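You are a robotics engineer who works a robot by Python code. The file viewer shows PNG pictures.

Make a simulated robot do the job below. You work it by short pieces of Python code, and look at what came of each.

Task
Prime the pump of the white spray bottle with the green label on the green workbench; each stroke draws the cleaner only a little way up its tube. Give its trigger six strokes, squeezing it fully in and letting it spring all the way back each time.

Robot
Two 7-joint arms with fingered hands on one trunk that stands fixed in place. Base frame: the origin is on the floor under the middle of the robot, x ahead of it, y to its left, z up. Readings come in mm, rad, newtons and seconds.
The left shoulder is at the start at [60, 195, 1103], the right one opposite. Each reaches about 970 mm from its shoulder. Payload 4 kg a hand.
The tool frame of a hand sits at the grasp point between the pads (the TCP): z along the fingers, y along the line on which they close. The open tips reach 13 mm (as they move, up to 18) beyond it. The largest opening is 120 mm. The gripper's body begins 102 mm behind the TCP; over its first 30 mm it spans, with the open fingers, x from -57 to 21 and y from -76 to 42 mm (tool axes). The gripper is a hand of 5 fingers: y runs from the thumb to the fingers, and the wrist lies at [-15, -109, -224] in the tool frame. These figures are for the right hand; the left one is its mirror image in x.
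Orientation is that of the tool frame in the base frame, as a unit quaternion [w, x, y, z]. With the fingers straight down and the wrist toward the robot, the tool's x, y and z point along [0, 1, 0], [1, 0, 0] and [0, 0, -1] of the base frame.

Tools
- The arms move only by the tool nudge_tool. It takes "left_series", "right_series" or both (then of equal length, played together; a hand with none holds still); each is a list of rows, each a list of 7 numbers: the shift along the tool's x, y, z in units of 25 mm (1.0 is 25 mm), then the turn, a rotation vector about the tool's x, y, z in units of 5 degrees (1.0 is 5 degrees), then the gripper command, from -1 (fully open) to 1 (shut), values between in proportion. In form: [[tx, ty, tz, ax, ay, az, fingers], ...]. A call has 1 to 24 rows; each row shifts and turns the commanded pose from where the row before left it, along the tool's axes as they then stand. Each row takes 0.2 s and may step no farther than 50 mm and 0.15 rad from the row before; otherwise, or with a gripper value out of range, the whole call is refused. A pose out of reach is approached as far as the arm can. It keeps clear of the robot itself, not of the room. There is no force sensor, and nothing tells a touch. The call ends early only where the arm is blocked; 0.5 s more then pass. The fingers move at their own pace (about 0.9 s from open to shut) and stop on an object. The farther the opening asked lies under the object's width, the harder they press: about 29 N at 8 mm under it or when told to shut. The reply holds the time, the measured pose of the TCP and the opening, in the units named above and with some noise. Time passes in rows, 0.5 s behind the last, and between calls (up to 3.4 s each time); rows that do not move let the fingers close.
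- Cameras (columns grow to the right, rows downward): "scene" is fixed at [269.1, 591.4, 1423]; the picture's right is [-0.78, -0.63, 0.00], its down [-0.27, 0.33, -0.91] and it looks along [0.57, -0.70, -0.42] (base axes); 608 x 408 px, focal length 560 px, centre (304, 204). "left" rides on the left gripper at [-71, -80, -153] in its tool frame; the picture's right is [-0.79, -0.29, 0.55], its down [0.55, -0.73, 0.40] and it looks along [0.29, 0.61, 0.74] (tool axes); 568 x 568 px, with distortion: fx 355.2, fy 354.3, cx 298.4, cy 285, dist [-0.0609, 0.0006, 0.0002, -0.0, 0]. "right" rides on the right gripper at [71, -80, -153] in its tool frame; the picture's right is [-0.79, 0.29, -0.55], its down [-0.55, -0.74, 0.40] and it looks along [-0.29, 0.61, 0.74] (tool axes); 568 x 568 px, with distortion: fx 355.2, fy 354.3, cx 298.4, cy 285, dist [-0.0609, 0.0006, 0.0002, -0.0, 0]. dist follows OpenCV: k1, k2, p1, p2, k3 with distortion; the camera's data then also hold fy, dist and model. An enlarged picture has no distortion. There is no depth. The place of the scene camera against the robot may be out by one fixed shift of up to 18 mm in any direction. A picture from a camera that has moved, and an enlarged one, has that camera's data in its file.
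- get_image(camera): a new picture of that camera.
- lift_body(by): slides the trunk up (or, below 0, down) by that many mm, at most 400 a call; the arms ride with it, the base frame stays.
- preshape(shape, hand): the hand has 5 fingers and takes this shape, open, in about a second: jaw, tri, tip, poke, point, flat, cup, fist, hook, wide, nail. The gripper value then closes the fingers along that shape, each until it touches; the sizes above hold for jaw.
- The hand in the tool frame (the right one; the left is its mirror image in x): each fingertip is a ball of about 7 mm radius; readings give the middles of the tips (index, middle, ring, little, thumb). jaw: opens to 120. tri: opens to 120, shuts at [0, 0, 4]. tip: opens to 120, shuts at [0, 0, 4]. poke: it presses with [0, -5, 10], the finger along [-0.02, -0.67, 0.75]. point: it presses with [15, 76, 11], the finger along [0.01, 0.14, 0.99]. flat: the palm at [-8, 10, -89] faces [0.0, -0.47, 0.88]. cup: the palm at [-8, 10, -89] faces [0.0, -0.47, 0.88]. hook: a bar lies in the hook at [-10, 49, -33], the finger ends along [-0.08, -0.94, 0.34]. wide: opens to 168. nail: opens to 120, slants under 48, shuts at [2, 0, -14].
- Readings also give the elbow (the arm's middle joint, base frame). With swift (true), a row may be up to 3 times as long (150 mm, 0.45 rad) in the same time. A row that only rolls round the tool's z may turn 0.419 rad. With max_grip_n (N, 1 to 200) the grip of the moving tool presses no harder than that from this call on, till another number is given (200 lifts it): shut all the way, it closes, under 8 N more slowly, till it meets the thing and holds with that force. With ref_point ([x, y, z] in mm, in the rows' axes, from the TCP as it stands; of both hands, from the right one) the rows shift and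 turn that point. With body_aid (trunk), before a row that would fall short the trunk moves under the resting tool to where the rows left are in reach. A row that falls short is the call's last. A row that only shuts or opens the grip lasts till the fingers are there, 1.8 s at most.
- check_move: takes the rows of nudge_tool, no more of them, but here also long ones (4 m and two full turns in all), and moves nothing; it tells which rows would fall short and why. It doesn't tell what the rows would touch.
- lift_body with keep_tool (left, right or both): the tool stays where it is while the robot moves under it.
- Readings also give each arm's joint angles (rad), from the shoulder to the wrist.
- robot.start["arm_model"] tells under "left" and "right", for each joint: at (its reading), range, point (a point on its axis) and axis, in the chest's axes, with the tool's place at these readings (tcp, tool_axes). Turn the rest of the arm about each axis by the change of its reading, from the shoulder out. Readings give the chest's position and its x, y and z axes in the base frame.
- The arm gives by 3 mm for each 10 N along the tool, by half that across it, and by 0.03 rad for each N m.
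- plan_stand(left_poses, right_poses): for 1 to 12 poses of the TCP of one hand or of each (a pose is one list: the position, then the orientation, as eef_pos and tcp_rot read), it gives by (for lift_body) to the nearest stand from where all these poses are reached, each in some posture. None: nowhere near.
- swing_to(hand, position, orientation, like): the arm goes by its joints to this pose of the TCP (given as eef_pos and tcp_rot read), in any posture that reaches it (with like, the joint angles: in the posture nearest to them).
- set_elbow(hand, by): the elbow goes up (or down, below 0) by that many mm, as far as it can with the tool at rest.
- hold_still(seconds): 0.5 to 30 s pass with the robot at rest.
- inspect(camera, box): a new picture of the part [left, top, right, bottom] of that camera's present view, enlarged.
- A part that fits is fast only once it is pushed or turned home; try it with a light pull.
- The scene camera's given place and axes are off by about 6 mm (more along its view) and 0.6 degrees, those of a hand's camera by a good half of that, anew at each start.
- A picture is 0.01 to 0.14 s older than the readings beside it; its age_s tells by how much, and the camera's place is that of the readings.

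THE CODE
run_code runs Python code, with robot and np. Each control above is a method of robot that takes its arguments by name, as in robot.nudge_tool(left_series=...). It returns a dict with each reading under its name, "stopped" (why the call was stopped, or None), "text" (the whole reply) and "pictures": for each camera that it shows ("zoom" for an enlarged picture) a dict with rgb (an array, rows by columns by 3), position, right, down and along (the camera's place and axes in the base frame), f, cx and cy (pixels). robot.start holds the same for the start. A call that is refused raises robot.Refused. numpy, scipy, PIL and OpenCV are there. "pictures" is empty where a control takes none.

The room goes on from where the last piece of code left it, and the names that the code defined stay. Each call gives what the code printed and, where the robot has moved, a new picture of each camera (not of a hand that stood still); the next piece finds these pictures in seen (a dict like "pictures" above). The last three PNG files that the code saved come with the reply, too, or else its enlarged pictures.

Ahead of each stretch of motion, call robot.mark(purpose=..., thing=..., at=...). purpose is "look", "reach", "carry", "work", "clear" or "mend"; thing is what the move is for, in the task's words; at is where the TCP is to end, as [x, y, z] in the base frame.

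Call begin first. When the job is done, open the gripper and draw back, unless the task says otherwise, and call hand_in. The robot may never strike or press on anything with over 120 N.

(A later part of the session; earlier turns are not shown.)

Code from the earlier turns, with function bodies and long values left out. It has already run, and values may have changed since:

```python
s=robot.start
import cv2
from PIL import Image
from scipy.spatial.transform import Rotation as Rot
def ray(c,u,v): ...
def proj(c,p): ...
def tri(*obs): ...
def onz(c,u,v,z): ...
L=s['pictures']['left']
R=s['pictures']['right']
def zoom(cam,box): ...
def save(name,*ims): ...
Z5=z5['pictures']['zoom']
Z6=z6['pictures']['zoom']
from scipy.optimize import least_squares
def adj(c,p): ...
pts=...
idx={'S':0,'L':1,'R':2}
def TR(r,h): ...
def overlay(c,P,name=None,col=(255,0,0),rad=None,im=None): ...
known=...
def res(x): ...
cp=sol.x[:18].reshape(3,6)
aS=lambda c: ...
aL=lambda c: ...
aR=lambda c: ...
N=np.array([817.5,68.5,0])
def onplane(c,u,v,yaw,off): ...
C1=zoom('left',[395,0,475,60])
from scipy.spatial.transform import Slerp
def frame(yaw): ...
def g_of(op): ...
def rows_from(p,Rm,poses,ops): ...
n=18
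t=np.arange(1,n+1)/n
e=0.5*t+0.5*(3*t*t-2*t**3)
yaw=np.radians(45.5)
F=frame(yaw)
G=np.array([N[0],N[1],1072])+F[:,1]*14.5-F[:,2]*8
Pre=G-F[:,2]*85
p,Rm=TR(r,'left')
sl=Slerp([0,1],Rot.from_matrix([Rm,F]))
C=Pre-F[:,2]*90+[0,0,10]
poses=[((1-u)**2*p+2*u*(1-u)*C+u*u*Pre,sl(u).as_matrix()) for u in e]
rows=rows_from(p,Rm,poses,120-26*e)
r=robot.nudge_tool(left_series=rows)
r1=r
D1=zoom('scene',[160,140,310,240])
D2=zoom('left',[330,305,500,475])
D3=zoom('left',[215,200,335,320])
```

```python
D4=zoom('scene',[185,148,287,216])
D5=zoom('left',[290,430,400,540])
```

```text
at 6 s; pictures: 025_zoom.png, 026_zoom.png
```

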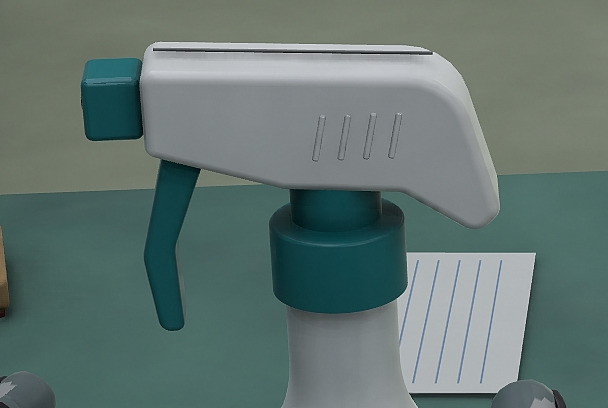

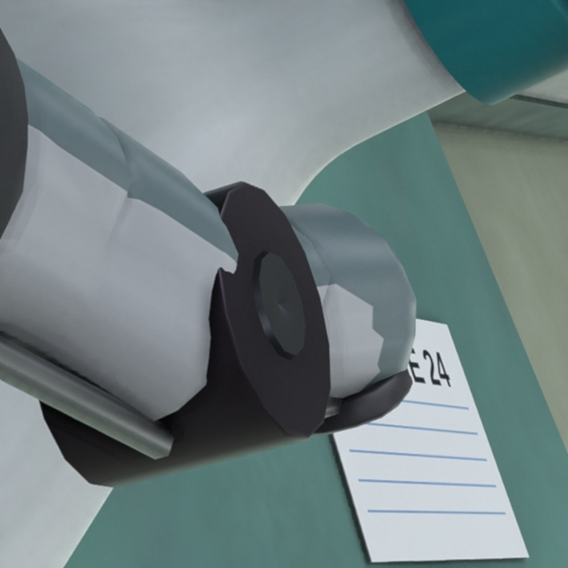

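```python
def adj2(c,p):
    B=np.stack([c['right'],c['down'],c['along']],1)
    return adj(c,np.r_[B@p[:3],B@p[3:]])
p1,R1=TR(r1,'left');tips1=p1+np.array(r1['left_fingertips'])@R1.T
L1=seen['left']
pts2=dict(pts)
pts2.update({
'rib1lo':[('S',D4,316,159),('L',D2,290,285),('L',C1,58,8)],
'rib1hi':[('S',D4,322,117),('L',D2,345,270)],
'rib4lo':[('S',D4,392,156),('L',D2,338,373)],
'rib4hi':[('S',D4,399,115),('L',D2,396,358)],
'knee':[('S',D4,146,257),('L',D2,107,174),('L',Z5,116,172)],
'ttip':[('S',D4,172,326),('L',D2,50,232),('L',Z5,171,246)],
'ttop':[('S',D4,162,161),('L',D2,212,142)],
'neck':[('S',D4,342,298),('L',D2,143,404),('L',Z5,383,153),('R',Z6,236,55)],
'tail':[('S',D4,477,227),('L',D2,305,537),('L',C1,412,46)],
})
loose={'neck':5,'tail':6,'knee':3,'ttip':3,'ttop':4,'rib1lo':2}
known2=known+[('S',D1,tips1[0],118,306,4),('S',D1,tips1[1],123,354,4),('S',D1,tips1[4],458,314,5),
 ('L',D3,tips1[0],387,434,8),('L',D3,tips1[1],282,502,8),('L',D5,tips1[4],325,300,20)]
P0=np.array([tri(*[(adj(o[1],cp[idx[o[0]]]),o[2],o[3]) for o in v])[0] for v in pts2.values()])
def res2(x):
    cq=x[:18].reshape(3,6);P=x[18:].reshape(-1,3);r=[]
    for p,(k,v) in zip(P,pts2.items()):
        for n,c,u,w in v:
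            r+=list((proj(adj2(c,cq[idx[n]]),p)[0]-[u,w])/loose.get(k,1.7))
    for n,c,p,u,w,sg in known2:
        r+=list((proj(adj2(c,cq[idx[n]]),p)[0]-[u,w])/sg)
    r+=list(cq[0,:3]/12)+list(cq[0,3:]/0.008)
    for i in(1,2): r+=list(cq[i,:3]/3.5)+list(cq[i,3:]/0.006)
    return np.array(r)
sol2=least_squares(res2,np.r_[np.zeros(18),P0.ravel()],x_scale=np.r_[[1,1,1,.002,.002,.002]*3,np.ones(P0.size)],loss='soft_l1')
cq=sol2.x[:18].reshape(3,6);print(cq,sol2.cost)
PP=dict(zip(pts2,sol2.x[18:].reshape(-1,3)))
for k,p in PP.items():print(k,p,'tool',R1.T@(p-p1))
print(sol2.fun)
aS=lambda c:adj2(c,cq[0]);aL=lambda c:adj2(c,cq[1]);aR=lambda c:adj2(c,cq[2])
```

```text
[[ 5.485 14.126 11.602 -0.    -0.014 -0.002]
 [ 0.112 -5.385  3.56   0.005  0.004 -0.001]
 [-1.518 -0.771 -4.944  0.003 -0.001 -0.006]] 22.318742839453382
NEW [772.592  55.133 908.65 ] tool [165.694 -54.237  71.997]
ltr [770.717  46.106 961.339] tool [113.016 -62.091  76.94 ]
lbr [770.913  46.125 873.773] tool [200.582 -61.778  77.135]
c1 [1114.815  -25.429  865.122] tool [208.653 128.042 372.712]
c2 [971.384 106.31  865.65 ] tool [208.289 121.606 178.069]
c3 [1247.586  117.998  865.788] tool [207.632 323.404 367.017]
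c4 [1105.814  249.574  865.203] tool [208.376 318.016 173.672]
ink1 [1401.152  102.276  872.203] tool [200.946 419.731 487.628]
ink2 [1476.87    27.51   873.238] tool [199.829 419.4   594.037]
ink3 [1372.662  -69.961  882.255] tool [191.08  276.826 587.924]
ink4 [1301.556    2.199  878.022] tool [195.388 278.533 486.635]
stamp [1255.992 -145.55   928.594] tool [145.015 141.073 557.561]
rib1lo [ 810.307   80.187 1107.323] tool [-33.067 -10.306  81.214]
rib1hi [ 808.513   78.869 1118.02 ] tool [-43.759 -12.523  80.848]
rib4lo [ 797.008   68.005 1107.481] tool [-33.191 -28.315  80.254]
rib4hi [ 794.832   67.123 1118.227] tool [-43.932 -30.489  79.31 ]
knee [ 843.594  106.158 1081.388] tool [-7.214 31.593 86.801]
ttip [ 840.793  102.288 1062.937] tool [11.246 26.903 87.526]
ttop [ 840.39   101.522 1105.957] tool [-31.773  25.995  87.742]
neck [ 815.179   68.992 1064.382] tool [  9.873 -14.804  92.565]
tail [ 781.151   55.572 1089.781] tool [-15.452 -48.263  77.657]
[-0.539 -0.28   0.112 -0.044 -0.181  0.229 -0.476 -1.121 -0.183 -0.135 -0.412  0.843 -0.755  0.972  0.295 -0.934 -0.428  0.093 -0.076  0.599  0.125
 -0.288 -0.031 -0.267  0.087 -0.734 -0.29   0.409  0.054  0.422  0.051  0.313  0.063 -0.08   0.155 -0.272 -0.102 -0.23   0.154  0.187  0.348  0.429
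 -0.612 -0.065  0.317  0.037  0.558  0.136 -0.832  0.261  0.655  0.088  0.053  0.161  0.14  -0.144 -0.673 -0.913  0.987  0.197 -0.42  -0.035  0.028
  0.082  0.066 -0.068 -0.291 -0.206  0.223  0.152  0.055  0.155  0.19  -0.208 -0.2   -0.061 -0.181  0.181  0.17   0.06  -0.065  0.055  0.052  0.023
  0.189  0.053 -0.302 -0.148 -0.015 -0.207  0.02  -0.495 -0.328 -0.43   0.51   0.123  0.131 -0.246 -0.249 -0.023  0.378  0.946 -0.956  0.721 -0.49
 -0.815  0.239 -0.554  0.322 -0.242 -0.019 -2.221  0.623  0.215 -0.075  0.529  0.476  0.741 -0.063  0.422  0.183 -0.022  1.943 -0.678  0.531 -0.181
  1.428 -0.298  0.82   0.393 -0.969 -2.53  -0.048 -0.808 -0.335 -0.173  0.263  0.27   1.07  -0.557 -0.018  0.296 -0.262 -0.02   0.016  0.137 -0.777
  0.665 -0.294  0.887 -0.483  0.584  0.457  1.177  0.967 -0.052 -1.717 -0.228  0.032 -1.539  1.017  0.777  0.653 -0.149 -0.434 -0.22  -1.413  0.424
 -0.16  -0.958]
at 6 s; pictures: none, as the robot has not moved
```

```python
n=8;t=np.arange(0,n+1)/n;e=0.3*t+0.7*(3*t*t-2*t**3)
rows=[[0,0,float(89*(e[i+1]-e[i])/25),0,0,0,g_of(94-16*t[i+1])] for i in range(n)]
robot.mark(purpose='reach',thing='trigger of the white spray bottle',at=[float(v) for v in p1+R1[:,2]*89])
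r2=robot.nudge_tool(left_series=rows);print(r2['text'])
E1=zoom('scene',[185,148,287,216])
E2=zoom('left',[260,250,520,510])
```

```text
t: 8.0
left_eef_pos: [823.9, 82.3, 1075.1]
left_tcp_rot: [0.654, 0.267, 0.655, -0.268]
left_opening: 78.8
left_shape: tri
left_fingertips: [[-8.6, 46.0, 4.9], [9.1, 45.6, 5.0], [23.9, -10.7, -65.0], [37.1, -10.9, -72.6], [0.7, -47.2, 3.7]]
left_joint angles: [0.305, 0.869, 0.616, 1.686, 0.026, -0.845, 0.75]
left_elbow: [342.8, 325.6, 1273.6]
right_eef_pos: [551.5, -206.8, 1140.3]
right_tcp_rot: [-0.001, 0.706, 0.708, -0.001]
right_opening: 119.9
right_shape: jaw
right_fingertips: [[6.5, 66.9, 4.6], [-11.1, 67.2, 5.6], [-28.2, 67.4, -0.4], [-43.5, 68.8, -18.4], [-0.6, -67.3, 1.8]]
right_joint angles: [-0.112, -0.016, 0.169, 2.089, -0.799, 0.639, 0.717]
right_elbow: [87.9, -305.3, 1437.0]
left joints allow a turn about the tool's z of: [4.887, -0.698]
trunk travel left (down, up): [-525.0, 65.0]
chest position: [2.1, -0.5, 1102.3]
chest axes: [[1.0, 0.0, -0.002], [0.0, 1.0, 0.0001], [0.002, -0.0001, 1.0]]
at 8 s; pictures: scene, left, 028_zoom.png, 029_zoom.png
```

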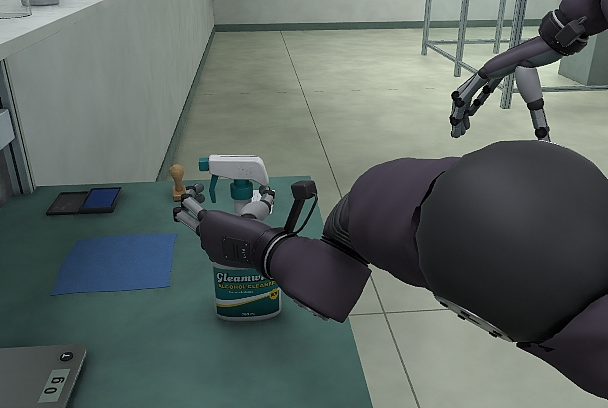

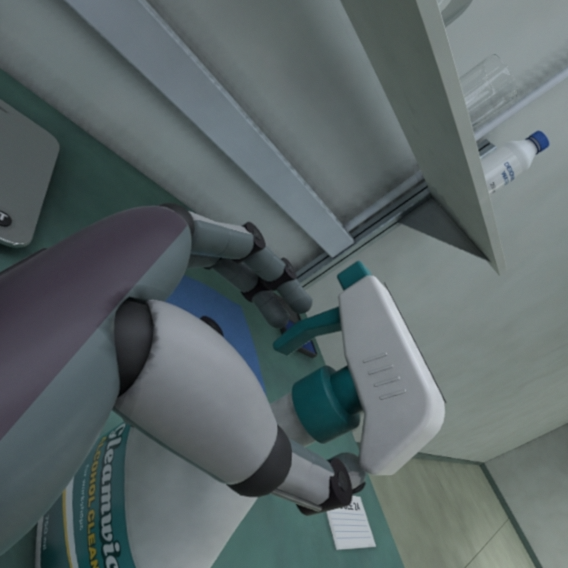

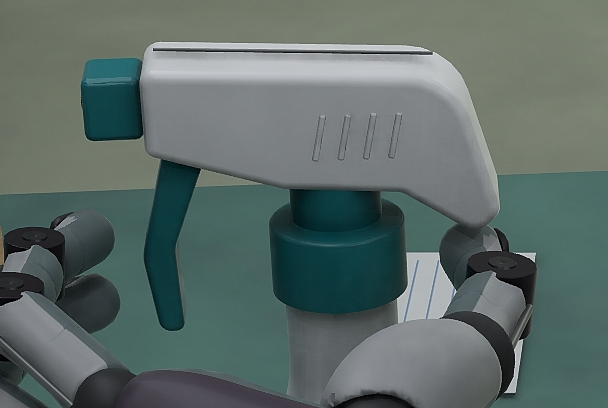

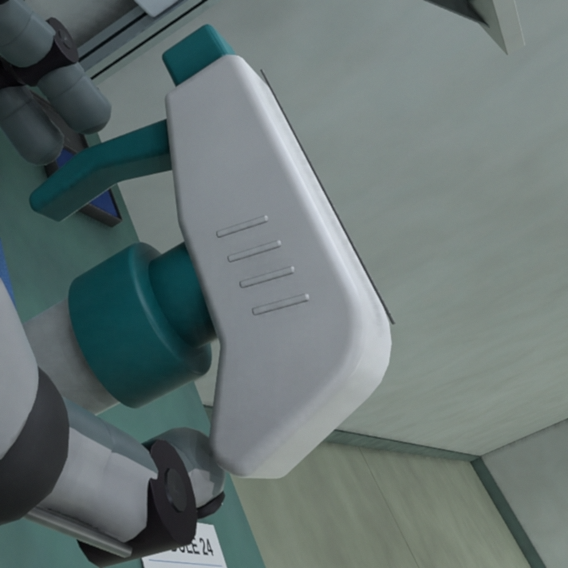

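```python
p2,R2=TR(r2,'left');tips2=p2+np.array(r2['left_fingertips'])@R2.T
T=lambda p:R2.T@(p-p2)
for n,a,b in [('index',(88,238),(83,105)),('middle',(93,303),(40,140)),('thumb',(468,255),(187,462)),('knee',(146,257),(90,147)),('ttip',(172,326),(37,203)),('rib1lo',(316,159),(219,234)),('rib4lo',(392,156),(255,311)),('rib4hi',(399,115),(307,297))]:
    q,er=tri((aS(E1),*a),(aL(E2),*b));print(n,T(q),er)
for k in ('knee','ttip','neck','rib1lo','rib4lo','rib4hi'):print(k,T(PP[k]))
E3=zoom('left',[255,270,365,380])
E4=zoom('right',[60,0,180,80])
ang=np.linspace(0,2*np.pi,40)
ring=lambda z,r:np.stack([PP['neck'][0]+r*np.cos(ang),PP['neck'][1]+r*np.sin(ang),z+0*ang],1)
im=overlay(aL(E2),np.r_[ring(1064.4,17.5),ring(1085,17.5)],rad=0.2);im=overlay(aL(E2),tips2,rad=7,im=im)
im2=overlay(aS(E1),np.r_[ring(1064.4,17.5),ring(1085,17.5)],rad=0.2);im2=overlay(aS(E1),tips2,rad=7,im=im2)
save('o1.png',im,im2);save('o2.png',E3['rgb'],E4['rgb'])
```

```text
index [-12.218  44.331  -1.258] [0.7, 0.7]
middle [ 5.696 44.975  1.681] [1.2, 1.2]
thumb [ -4.942 -46.285  -2.871] [1.7, 1.7]
knee [-8.808 30.776 -2.775] [2.2, 2.2]
ttip [11.809 26.442 -0.083] [1.5, 1.5]
rib1lo [-34.117 -11.592 -11.024] [0.9, 0.9]
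rib4lo [-34.699 -29.519 -12.922] [0.8, 0.8]
rib4hi [-45.069 -31.764 -13.318] [0.9, 0.9]
knee [-6.343 30.81  -2.659]
ttip [12.116 26.12  -1.933]
neck [ 10.744 -15.587   3.105]
rib1lo [-32.196 -11.088  -8.246]
rib4lo [-32.321 -29.098  -9.206]
rib4hi [-43.062 -31.271 -10.15 ]
at 8 s; pictures: o1.png, o2.png
```

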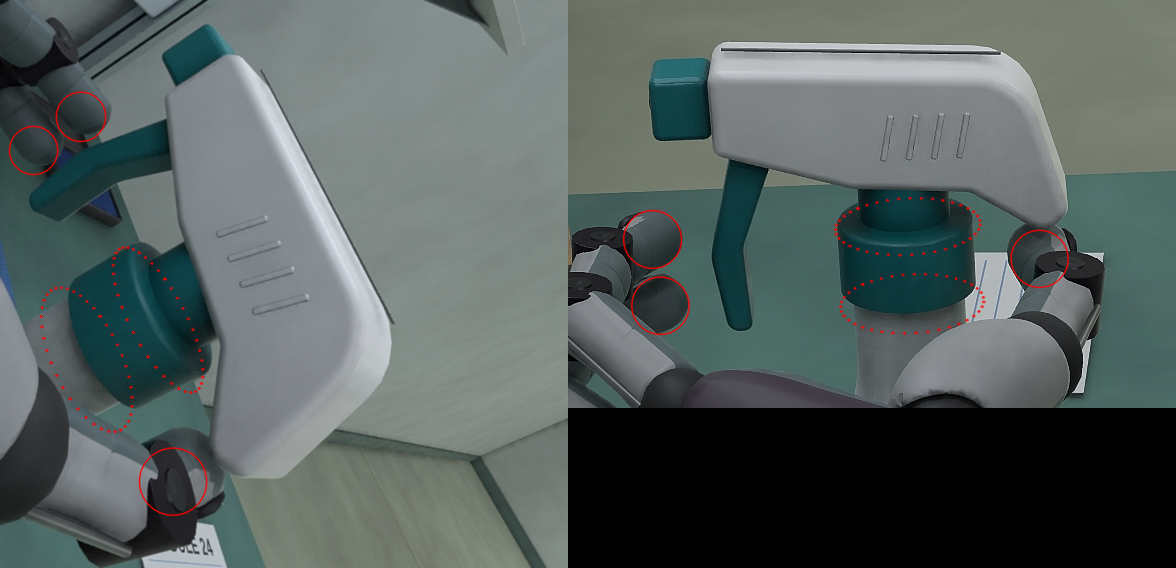

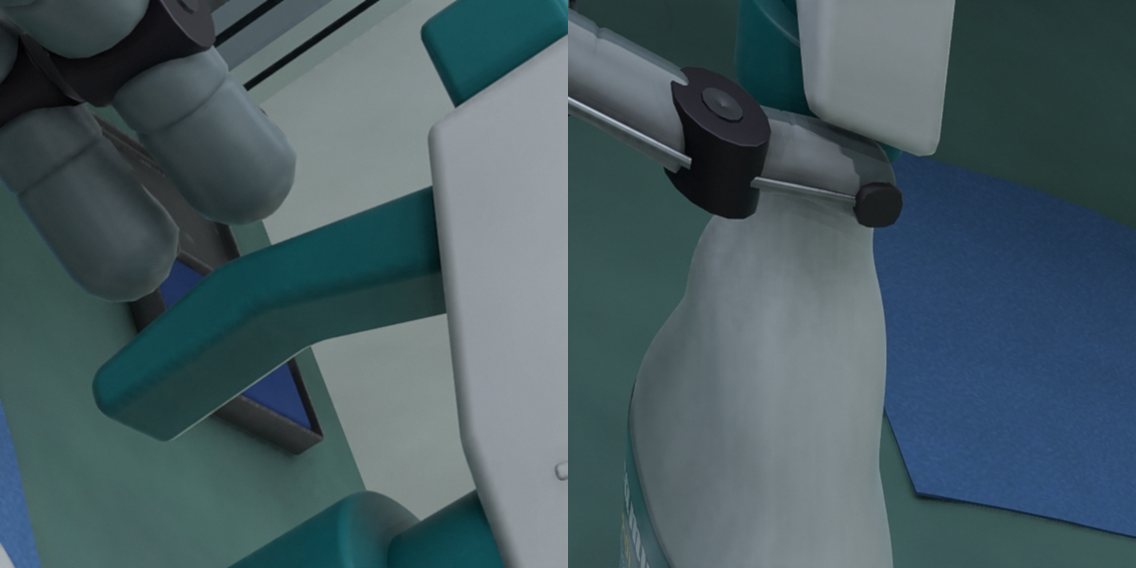

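```python
def ony(c,u,v,y):
    o,d=ray(c,u,v);o=T(o);d=R2.T@d;return o+d*(y-o[1])/d[1]
E5=zoom('right',[85,0,150,50])
im=overlay(aR(E5),np.r_[ring(1066,16.5),ring(1085,16.5)],rad=0.15);im=overlay(aR(E5),tips2[4:],rad=7,im=im)
save('o1.png',im,E5['rgb'])
print('thumb',ony(aR(E4),860-568,165,-47.2),'nail',ony(aR(E4),880-568,205,-55))
print('tail',ony(aR(E4),812-568,115,-53),ony(aR(E4),935-568,152,-53))
print('collar',ony(aR(E4),738-568,80,-15.5),ony(aR(E4),902-568,152,-15.5))
# trigger: near back edge and far back edge at the tip and the knee (left camera)
def onzt(c,u,v,z):
    o,d=ray(c,u,v);o=T(o);d=R2.T@d;return o+d*(z-o[2])/d[2]
for zn in (-3,0):
    a=onzt(aL(E3),106,414,zn);b=ony(aL(E3),168,440,a[1]);print(a,b)
    a=onzt(aL(E3),268,310,zn);b=ony(aL(E3),312,345,a[1]);print(a,b)
```

```text
thumb [ -4.164 -47.2     3.27 ] nail [ -2.321 -55.      5.753]
tail [-13.959 -53.     -8.073] [-15.511 -53.     14.663]
collar [  6.643 -15.5   -12.308] [  9.102 -15.5    20.558]
[ 9.938 22.7   -3.   ] [ 9.694 22.7    8.351]
[-11.784  22.607  -3.   ] [-10.769  22.607   7.558]
[11.61  24.624  0.   ] [11.361 24.624 11.577]
[-10.545  24.53    0.   ] [-9.51  24.53  10.768]
at 8 s; pictures: o1.png
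```

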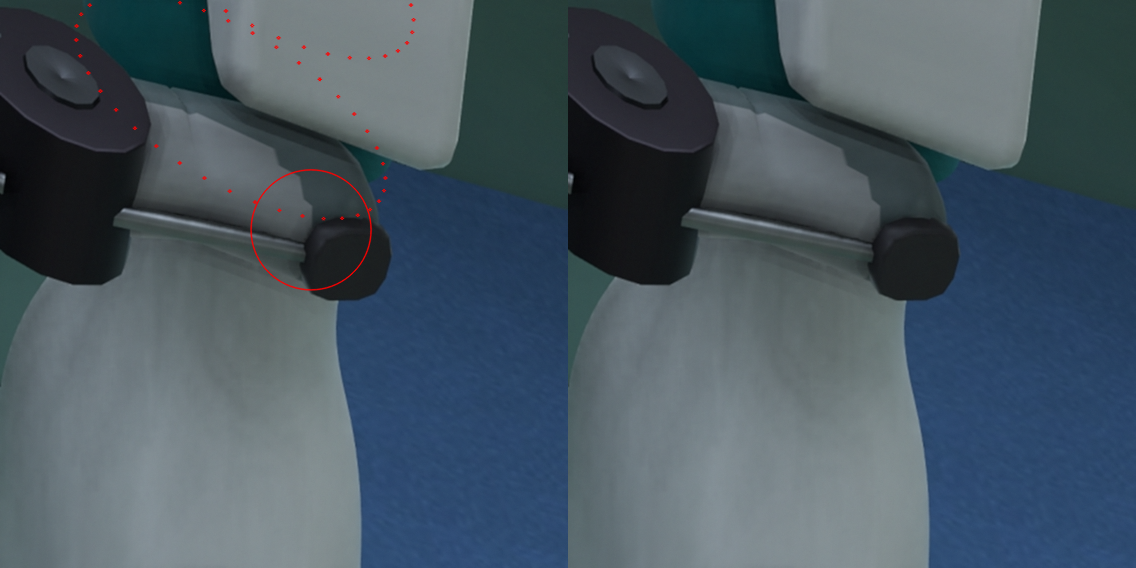

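```python
robot.mark(purpose='work',thing='trigger of the white spray bottle',at=[float(v) for v in p2+R2@np.array([1,-7.5,1])])
rows=[[1/25,0,1/25,0,0,0,g_of(66)]]+[[0,dy/25,0,0,0,0,g_of(op)] for dy,op in [(-0.5,60),(-2,54),(-2,48),(-2,42),(-1,36)]]
r3=robot.nudge_tool(left_series=rows)
def show(r):
    p,Rm=TR(r,'left');print('t',r['t'],'stop',r['stopped'],'tcp',T(p),'open',r['left_opening'],'tips',[r['left_fingertips'][i] for i in(0,1,4)])
show(r3)
H1=zoom('scene',[185,148,287,216])
H2=zoom('left',[260,250,520,510])
```

```text
t 10.5 stop None tcp [ 0.212 -7.088  1.772] open 41.5 tips [[-8.1, 33.9, 4.3], [9.2, 25.8, 3.1], [-0.8, -29.0, 3.7]]
at 10 s; pictures: scene, left, 035_zoom.png, 036_zoom.png
```

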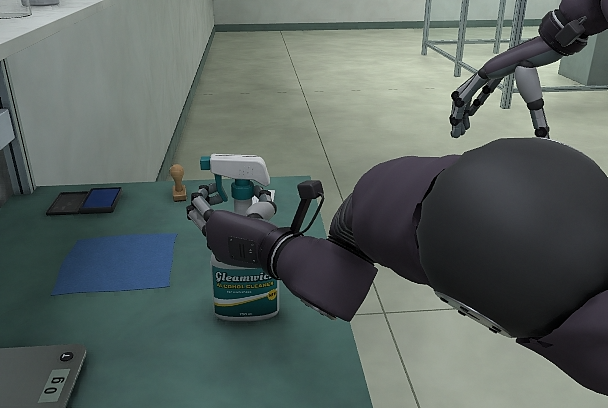

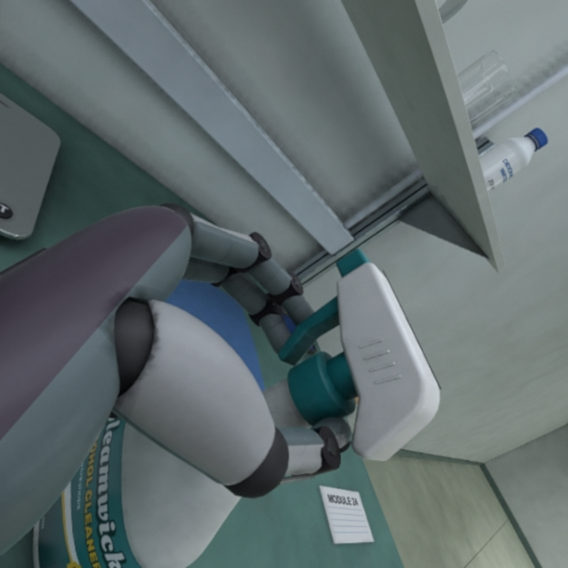

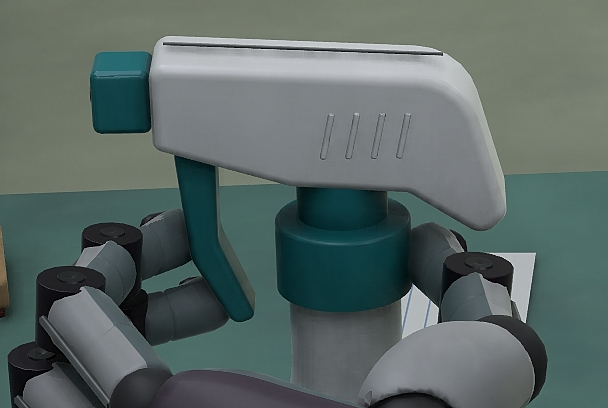

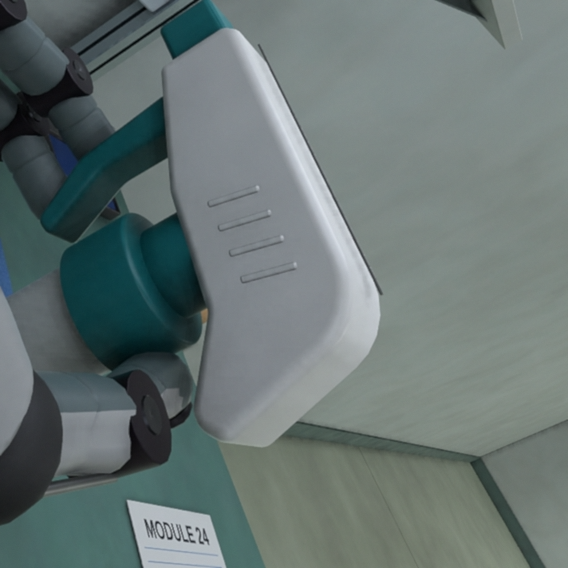

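```python
r4=robot.nudge_tool(left_series=[[0,0,0,0,0,0,g_of(30)],[0,0,0,0,0,0,g_of(24)]])
show(r4)
H3=zoom('scene',[185,148,287,216])
H4=zoom('left',[260,250,520,510])
```

```text
t 11.0 stop None tcp [ 0.712 -7.3    1.841] open 41.0 tips [[-8.8, 32.9, 4.8], [9.2, 25.8, 3.1], [-0.8, -29.0, 3.7]]
at 11 s; pictures: scene, 039_zoom.png, 040_zoom.png
```

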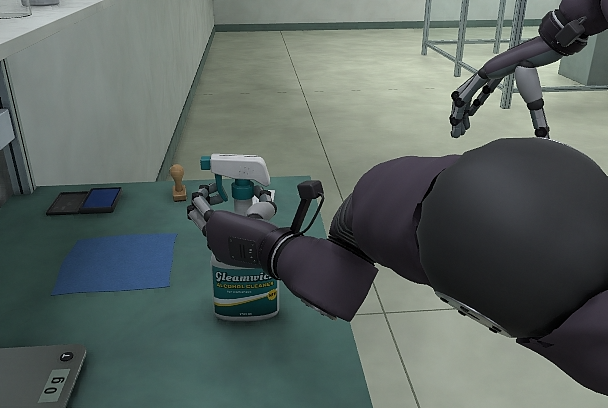

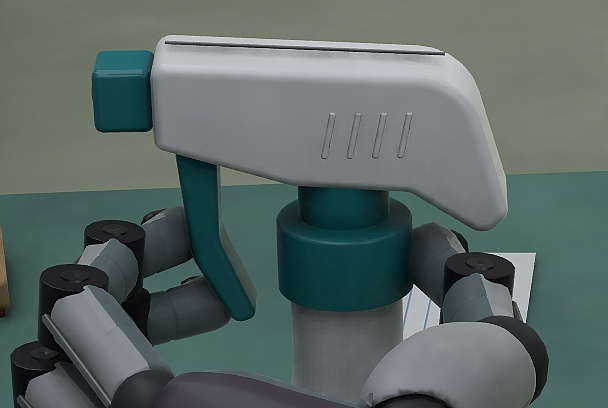

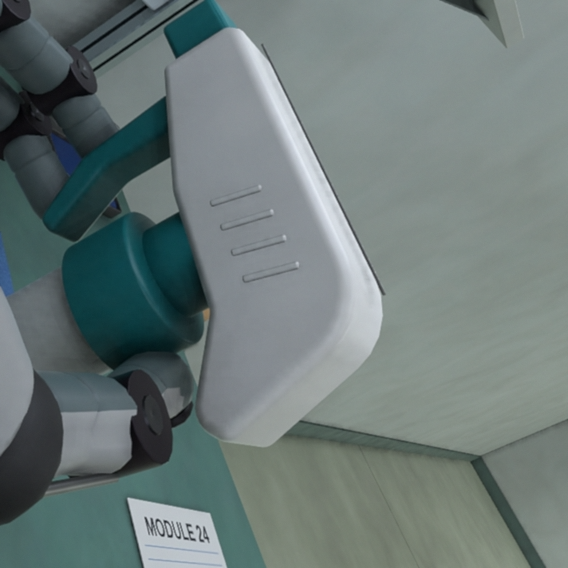

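```python
robot.mark(purpose='work',thing='trigger of the white spray bottle',at=[float(v) for v in p2+R2@np.array([1,1,1])])
rows=[[0,dy/25,0,0,0,0,g_of(op)] for dy,op in [(1.5,44),(2.5,52),(2.5,60),(2,68),(0,76)]]
r5=robot.nudge_tool(left_series=rows)
show(r5)
H5=zoom('scene',[185,148,287,216])
H6=zoom('left',[260,250,520,510])
```

```text
t 12.6 stop None tcp [1.198 0.047 2.759] open 76.1 tips [[-8.2, 45.0, 4.2], [8.9, 44.9, 4.1], [-0.1, -46.0, 2.9]]
at 13 s; pictures: scene, left, 043_zoom.png, 044_zoom.png
```

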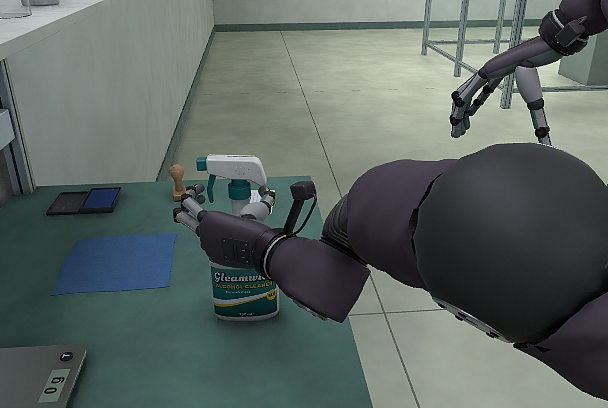

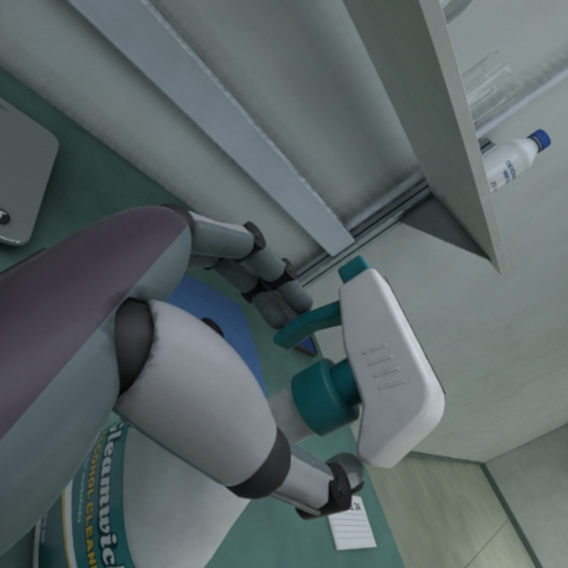

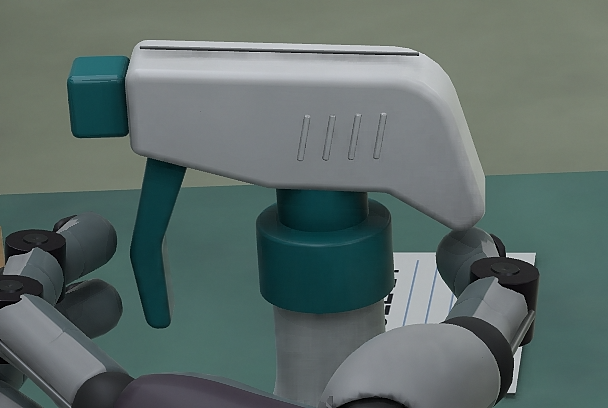

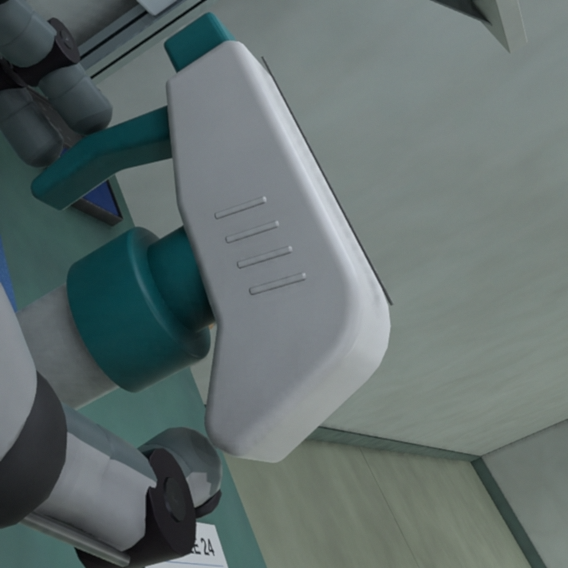

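```python
log=[]
def stroke(k,dz=0.):
    robot.mark(purpose='work',thing='trigger of the white spray bottle',at=[float(v) for v in p2+R2@np.array([1,-6,2])])
    a=robot.nudge_tool(left_series=[[0,dy/25,(dz/25 if i==0 else 0),0,0,0,g_of(op)] for i,(dy,op) in enumerate([(0,66),(-1,58),(-2,50),(-2,42),(-2,34),(0,26)])])
    show(a);i1=zoom('scene',[185,148,287,216]);i2=zoom('left',[260,250,520,510])
    if a['stopped'] or not 39<a['left_opening']<42.5:
        print('unexpected opening, held');save(f's{k}.png',i1['rgb'],i2['rgb']);return False
    robot.mark(purpose='work',thing='trigger of the white spray bottle',at=[float(v) for v in p2+R2@np.array([1,1,2])])
    b=robot.nudge_tool(left_series=[[0,dy/25,0,0,0,0,g_of(op)] for dy,op in [(1,44),(2,52),(2,60),(2,68),(0,78)]])
    show(b);i3=zoom('scene',[185,148,287,216]);i4=zoom('left',[260,250,520,510])
    log.append((k,a,b,i1,i2,i3,i4))
    top=np.concatenate([i1['rgb'],i3['rgb']],1);bot=np.pad(np.concatenate([i2['rgb'],i4['rgb']],1),((0,0),(0,80),(0,0)))
    Image.fromarray(np.concatenate([top,bot],0)).save(f's{k}.png');return True
stroke(2)
```

```text
t 15.0 stop None tcp [ 1.011 -7.167  2.833] open 43.0 tips [[-9.2, 33.8, 4.3], [9.1, 27.0, 2.9], [-1.0, -28.0, 4.3]]
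unexpected opening, held
at 15 s; pictures: scene, left, s2.png
```

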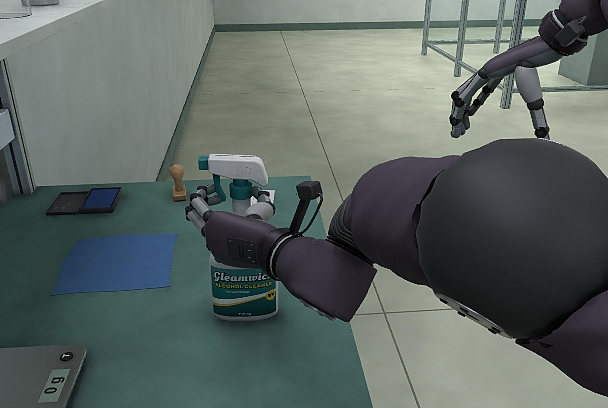

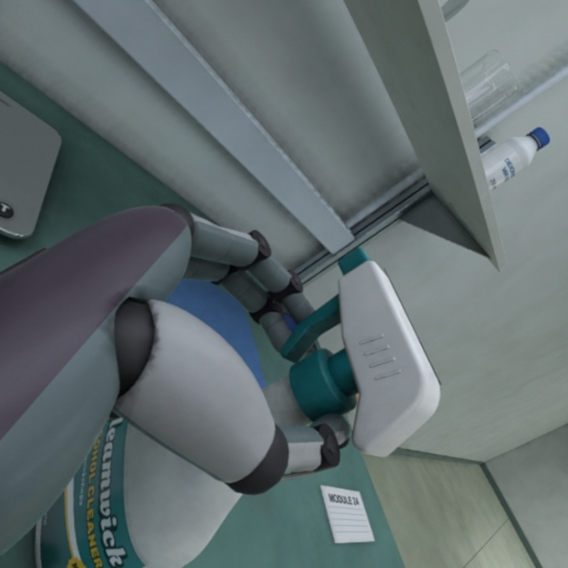

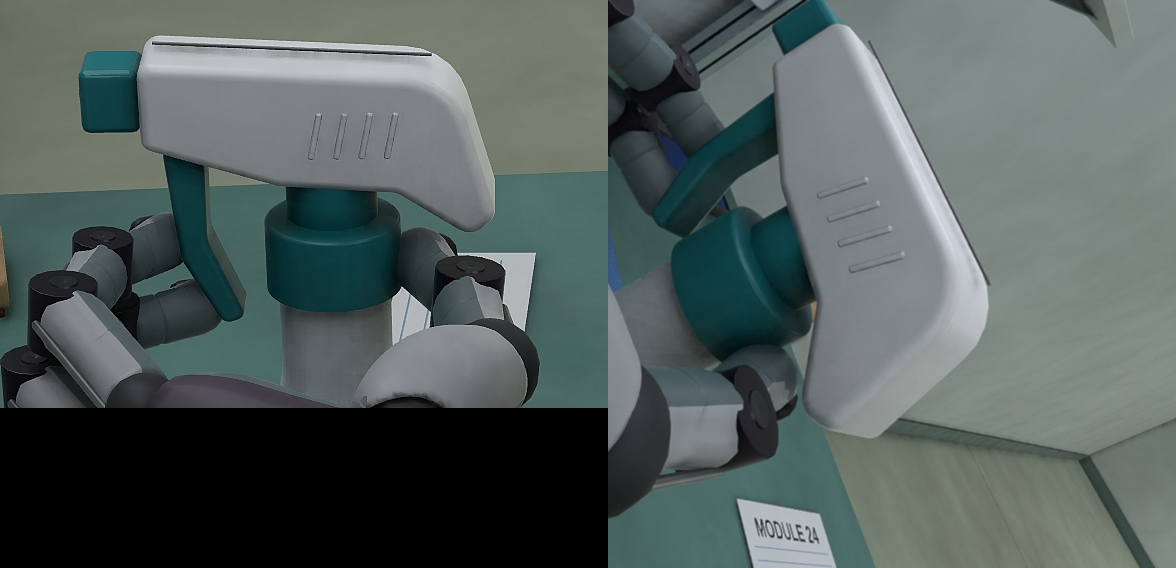

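```python
def meas(c):
    im=c['rgb'].astype(float);g=im.mean(2)
    teal=(im[...,0]<0.42*im[...,1])&(im[...,2]>0.85*im[...,1])&(im[...,1]>25)
    teal=cv2.morphologyEx(teal.astype(np.uint8),cv2.MORPH_OPEN,np.ones((3,3),np.uint8))
    # top line of the head
    xs=np.arange(190,400,3);ys=[]
    for x in xs:
        col=g[38:66,x];j=np.argmin(np.where((np.roll(col,4)>110)&(np.roll(col,-4)>110),col,999));w=np.clip(col[max(j-2,0):j+3].max()-col[max(j-2,0):j+3],0,None);ys.append(38+max(j-2,0)+(w*np.arange(len(w))).sum()/w.sum())
    hs=np.degrees(np.arctan(np.polyfit(xs,ys,1)[0]))
    yy=np.arange(170,205);fx=[np.nonzero(teal[y,110:250])[0].min()+110 for y in yy]
    fa=np.degrees(np.arctan(np.polyfit(yy,fx,1)[0]))
    n,lab,st,cen=cv2.connectedComponentsWithStats(teal)
    big=[i for i in range(1,n) if st[i,4]>1500]
    tr=[i for i in big if 120<cen[i][0]<250 and cen[i][1]>170][0];co=[i for i in big if cen[i][0]>270][0]
    ys_,xs_=np.nonzero(lab==tr);m=ys_>ys_.max()-25
    yc,xc=np.nonzero(lab==co);mc=(yc>235)&(yc<280)
    return dict(head=round(hs,2),front=round(fa,1),tipx=round(xs_[m].mean(),1),collar=round(xc[mc].mean(),1),gap=round(xc[mc].mean()-xs_[m].mean(),1))
J=zoom('scene',[185,148,287,216])
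for n,c in [('rest0',E1),('in1 a',H1),('in1 b',H3),('rest1',H5),('in2',J)]:print(n,meas(c))
```

```text
rest0 {'head': np.float64(0.73), 'front': np.float64(-10.8), 'tipx': np.float64(170.2), 'collar': np.float64(335.4), 'gap': np.float64(165.2)}
in1 a {'head': np.float64(2.15), 'front': np.float64(8.9), 'tipx': np.float64(236.4), 'collar': np.float64(341.7), 'gap': np.float64(105.3)}
in1 b {'head': np.float64(2.31), 'front': np.float64(8.9), 'tipx': np.float64(238.0), 'collar': np.float64(343.8), 'gap': np.float64(105.8)}
rest1 {'head': np.float64(1.37), 'front': np.float64(-11.3), 'tipx': np.float64(156.5), 'collar': np.float64(322.4), 'gap': np.float64(165.9)}
in2 {'head': np.float64(2.4), 'front': np.float64(10.0), 'tipx': np.float64(226.6), 'collar': np.float64(330.6), 'gap': np.float64(104.0)}
at 15 s; pictures: 050_zoom.png
```

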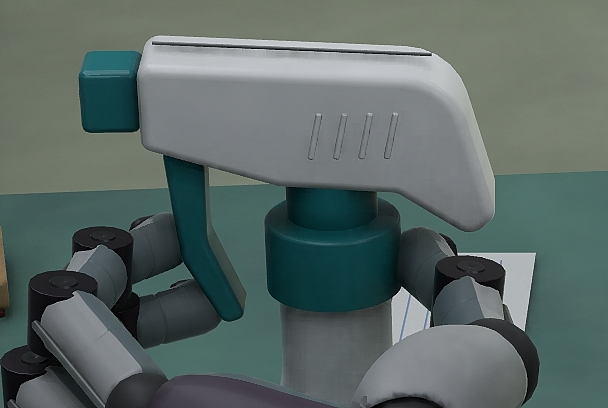

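```python
def release():
    robot.mark(purpose='work',thing='trigger of the white spray bottle',at=[float(v) for v in p2+R2@np.array([1,1,2])])
    b=robot.nudge_tool(left_series=[[0,dy/25,0,0,0,0,g_of(op)] for dy,op in [(1,44),(2,52),(2,60),(2,68),(0,78)]])
    show(b);i3=zoom('scene',[185,148,287,216]);i4=zoom('left',[260,250,520,510]);m=meas(i3);print('out',{k:float(v) for k,v in m.items()})
    return b,i3,i4,m
def squeeze(dy0=0.,dz=0.):
    robot.mark(purpose='work',thing='trigger of the white spray bottle',at=[float(v) for v in p2+R2@np.array([1,-6,2])])
    a=robot.nudge_tool(left_series=[[0,dy/25,(dz/25 if i==0 else 0),0,0,0,g_of(op)] for i,(dy,op) in enumerate([(dy0,66),(-1,58),(-2,50),(-2,42),(-2,34),(0,26)])])
    show(a);i1=zoom('scene',[185,148,287,216]);i2=zoom('left',[260,250,520,510]);m=meas(i1);print('in',{k:float(v) for k,v in m.items()})
    return a,i1,i2,m
o2=release()
```

```text
t 16.6 stop None tcp [1.197 0.687 2.412] open 79.0 tips [[-8.9, 45.2, 4.8], [8.9, 46.6, 4.5], [0.1, -47.0, 4.7]]
out {'head': 1.44, 'front': -10.7, 'tipx': 149.0, 'collar': 314.7, 'gap': 165.7}
at 17 s; pictures: scene, left, 052_zoom.png, 053_zoom.png
```

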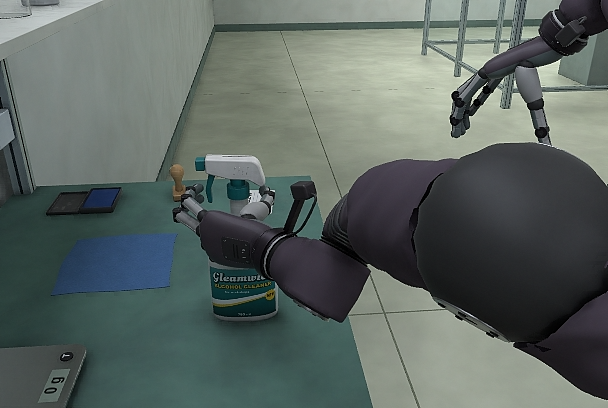

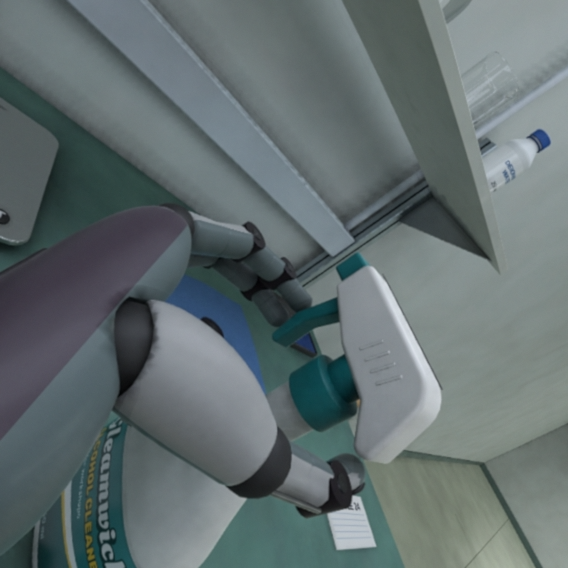

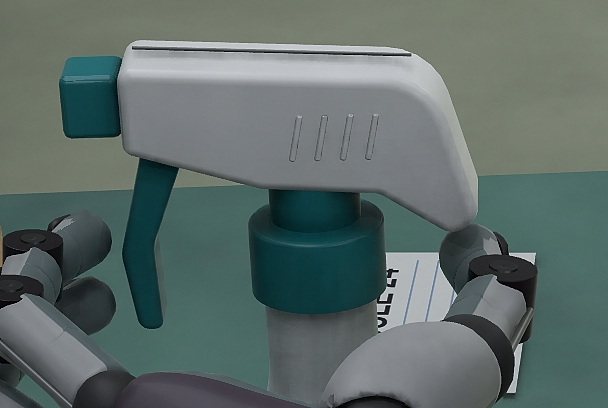

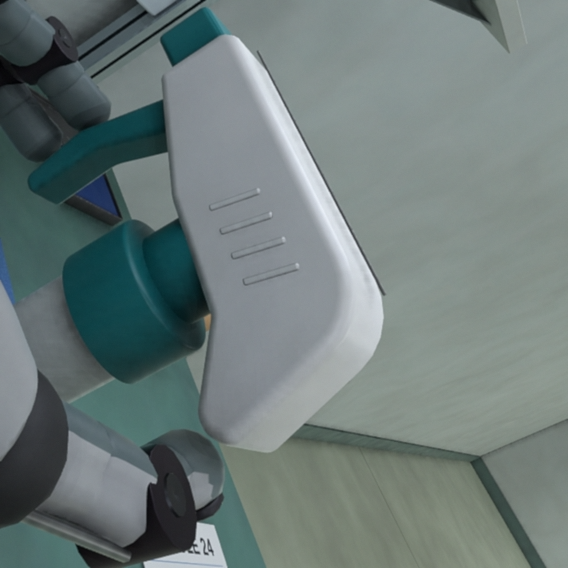

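```python
def stroke(k,dy0=0.,dz=0.):
    print('stroke',k)
    a=squeeze(dy0,dz)
    if a[0]['stopped'] or a[3]['gap']>107.5:
        save(f's{k}.png',a[1]['rgb'],a[2]['rgb']);print('not fully in, held');return False
    b=release()
    top=np.concatenate([a[1]['rgb'],b[1]['rgb']],1);bot=np.pad(np.concatenate([a[2]['rgb'],b[2]['rgb']],1),((0,0),(0,80),(0,0)))
    Image.fromarray(np.concatenate([top,bot],0)).save(f's{k}.png')
    return b[3]['gap']>163.5
print(stroke(3,dy0=2.0))
```

```text
stroke 3
t 19.1 stop None tcp [ 3.007 -4.894  2.148] open 42.5 tips [[-7.7, 32.6, 3.8], [8.4, 25.6, 3.4], [0.8, -28.9, 3.9]]
in {'head': 2.15, 'front': 9.5, 'tipx': 221.6, 'collar': 326.4, 'gap': 104.8}
t 21.1 stop None tcp [1.094 2.608 1.086] open 79.4 tips [[-8.5, 46.3, 4.6], [9.1, 45.8, 5.1], [-0.2, -47.9, 4.3]]
out {'head': 1.5, 'front': -11.4, 'tipx': 139.2, 'collar': 305.1, 'gap': 166.0}
True
at 21 s; pictures: scene, s3.png
```

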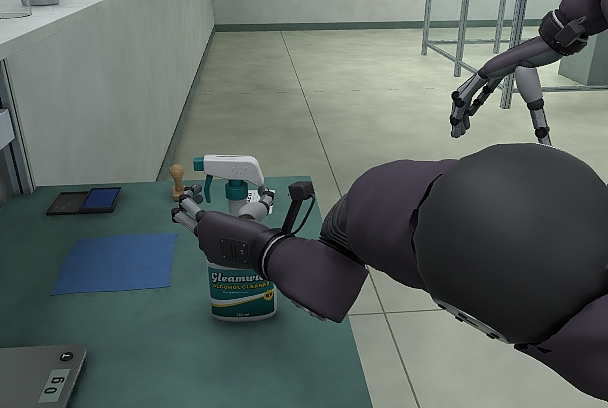

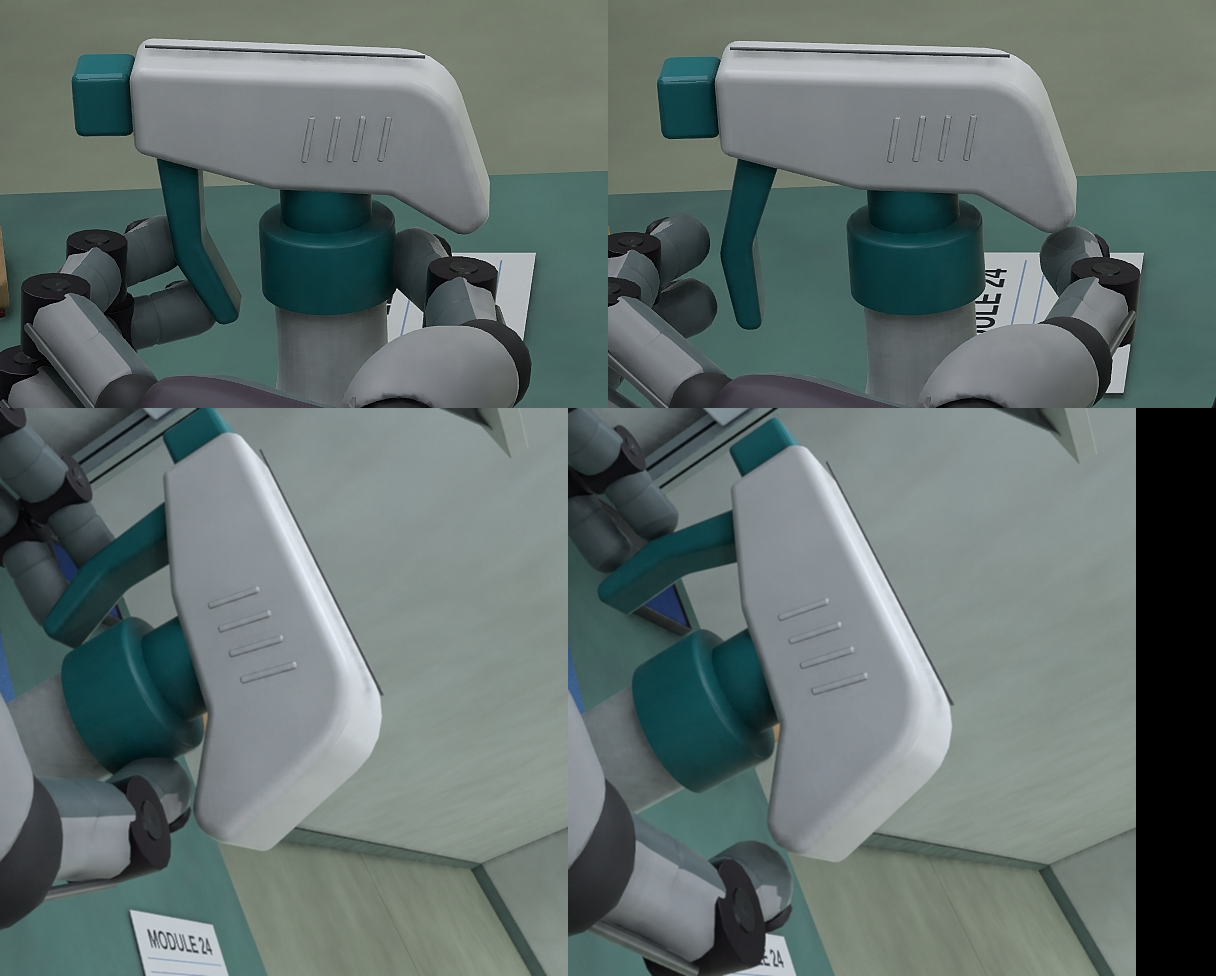

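```python
ok=stroke(4,dy0=2.0);print(ok)
if ok: print(stroke(5,dy0=2.0))
```

```text
stroke 4
t 22.8 stop None tcp [ 1.603 -2.35   2.03 ] open 43.0 tips [[-8.1, 34.7, 4.4], [8.5, 27.2, 2.9], [-0.7, -27.9, 2.4]]
in {'head': 2.77, 'front': 10.0, 'tipx': 208.2, 'collar': 312.7, 'gap': 104.6}
t 24.4 stop None tcp [1.789 5.008 1.675] open 78.8 tips [[-7.5, 46.2, 4.8], [9.1, 46.3, 3.9], [0.4, -46.3, 3.1]]
out {'head': 1.86, 'front': -11.0, 'tipx': 132.7, 'collar': 298.4, 'gap': 165.7}
True
stroke 5
t 26.9 stop None tcp [2.6   0.144 0.286] open 43.6 tips [[-8.5, 34.5, 3.3], [8.4, 28.4, 3.5], [-1.5, -26.5, 3.6]]
in {'head': 2.19, 'front': 11.0, 'tipx': 197.9, 'collar': 301.0, 'gap': 103.2}
t 29.2 stop None tcp [0.989 5.648 1.185] open 78.6 tips [[-8.5, 45.2, 4.3], [8.8, 45.8, 4.2], [0.6, -46.9, 3.9]]
out {'head': 1.82, 'front': -10.7, 'tipx': 129.2, 'collar': 294.6, 'gap': 165.4}
True
at 29 s; pictures: scene, s4.png, s5.png
```

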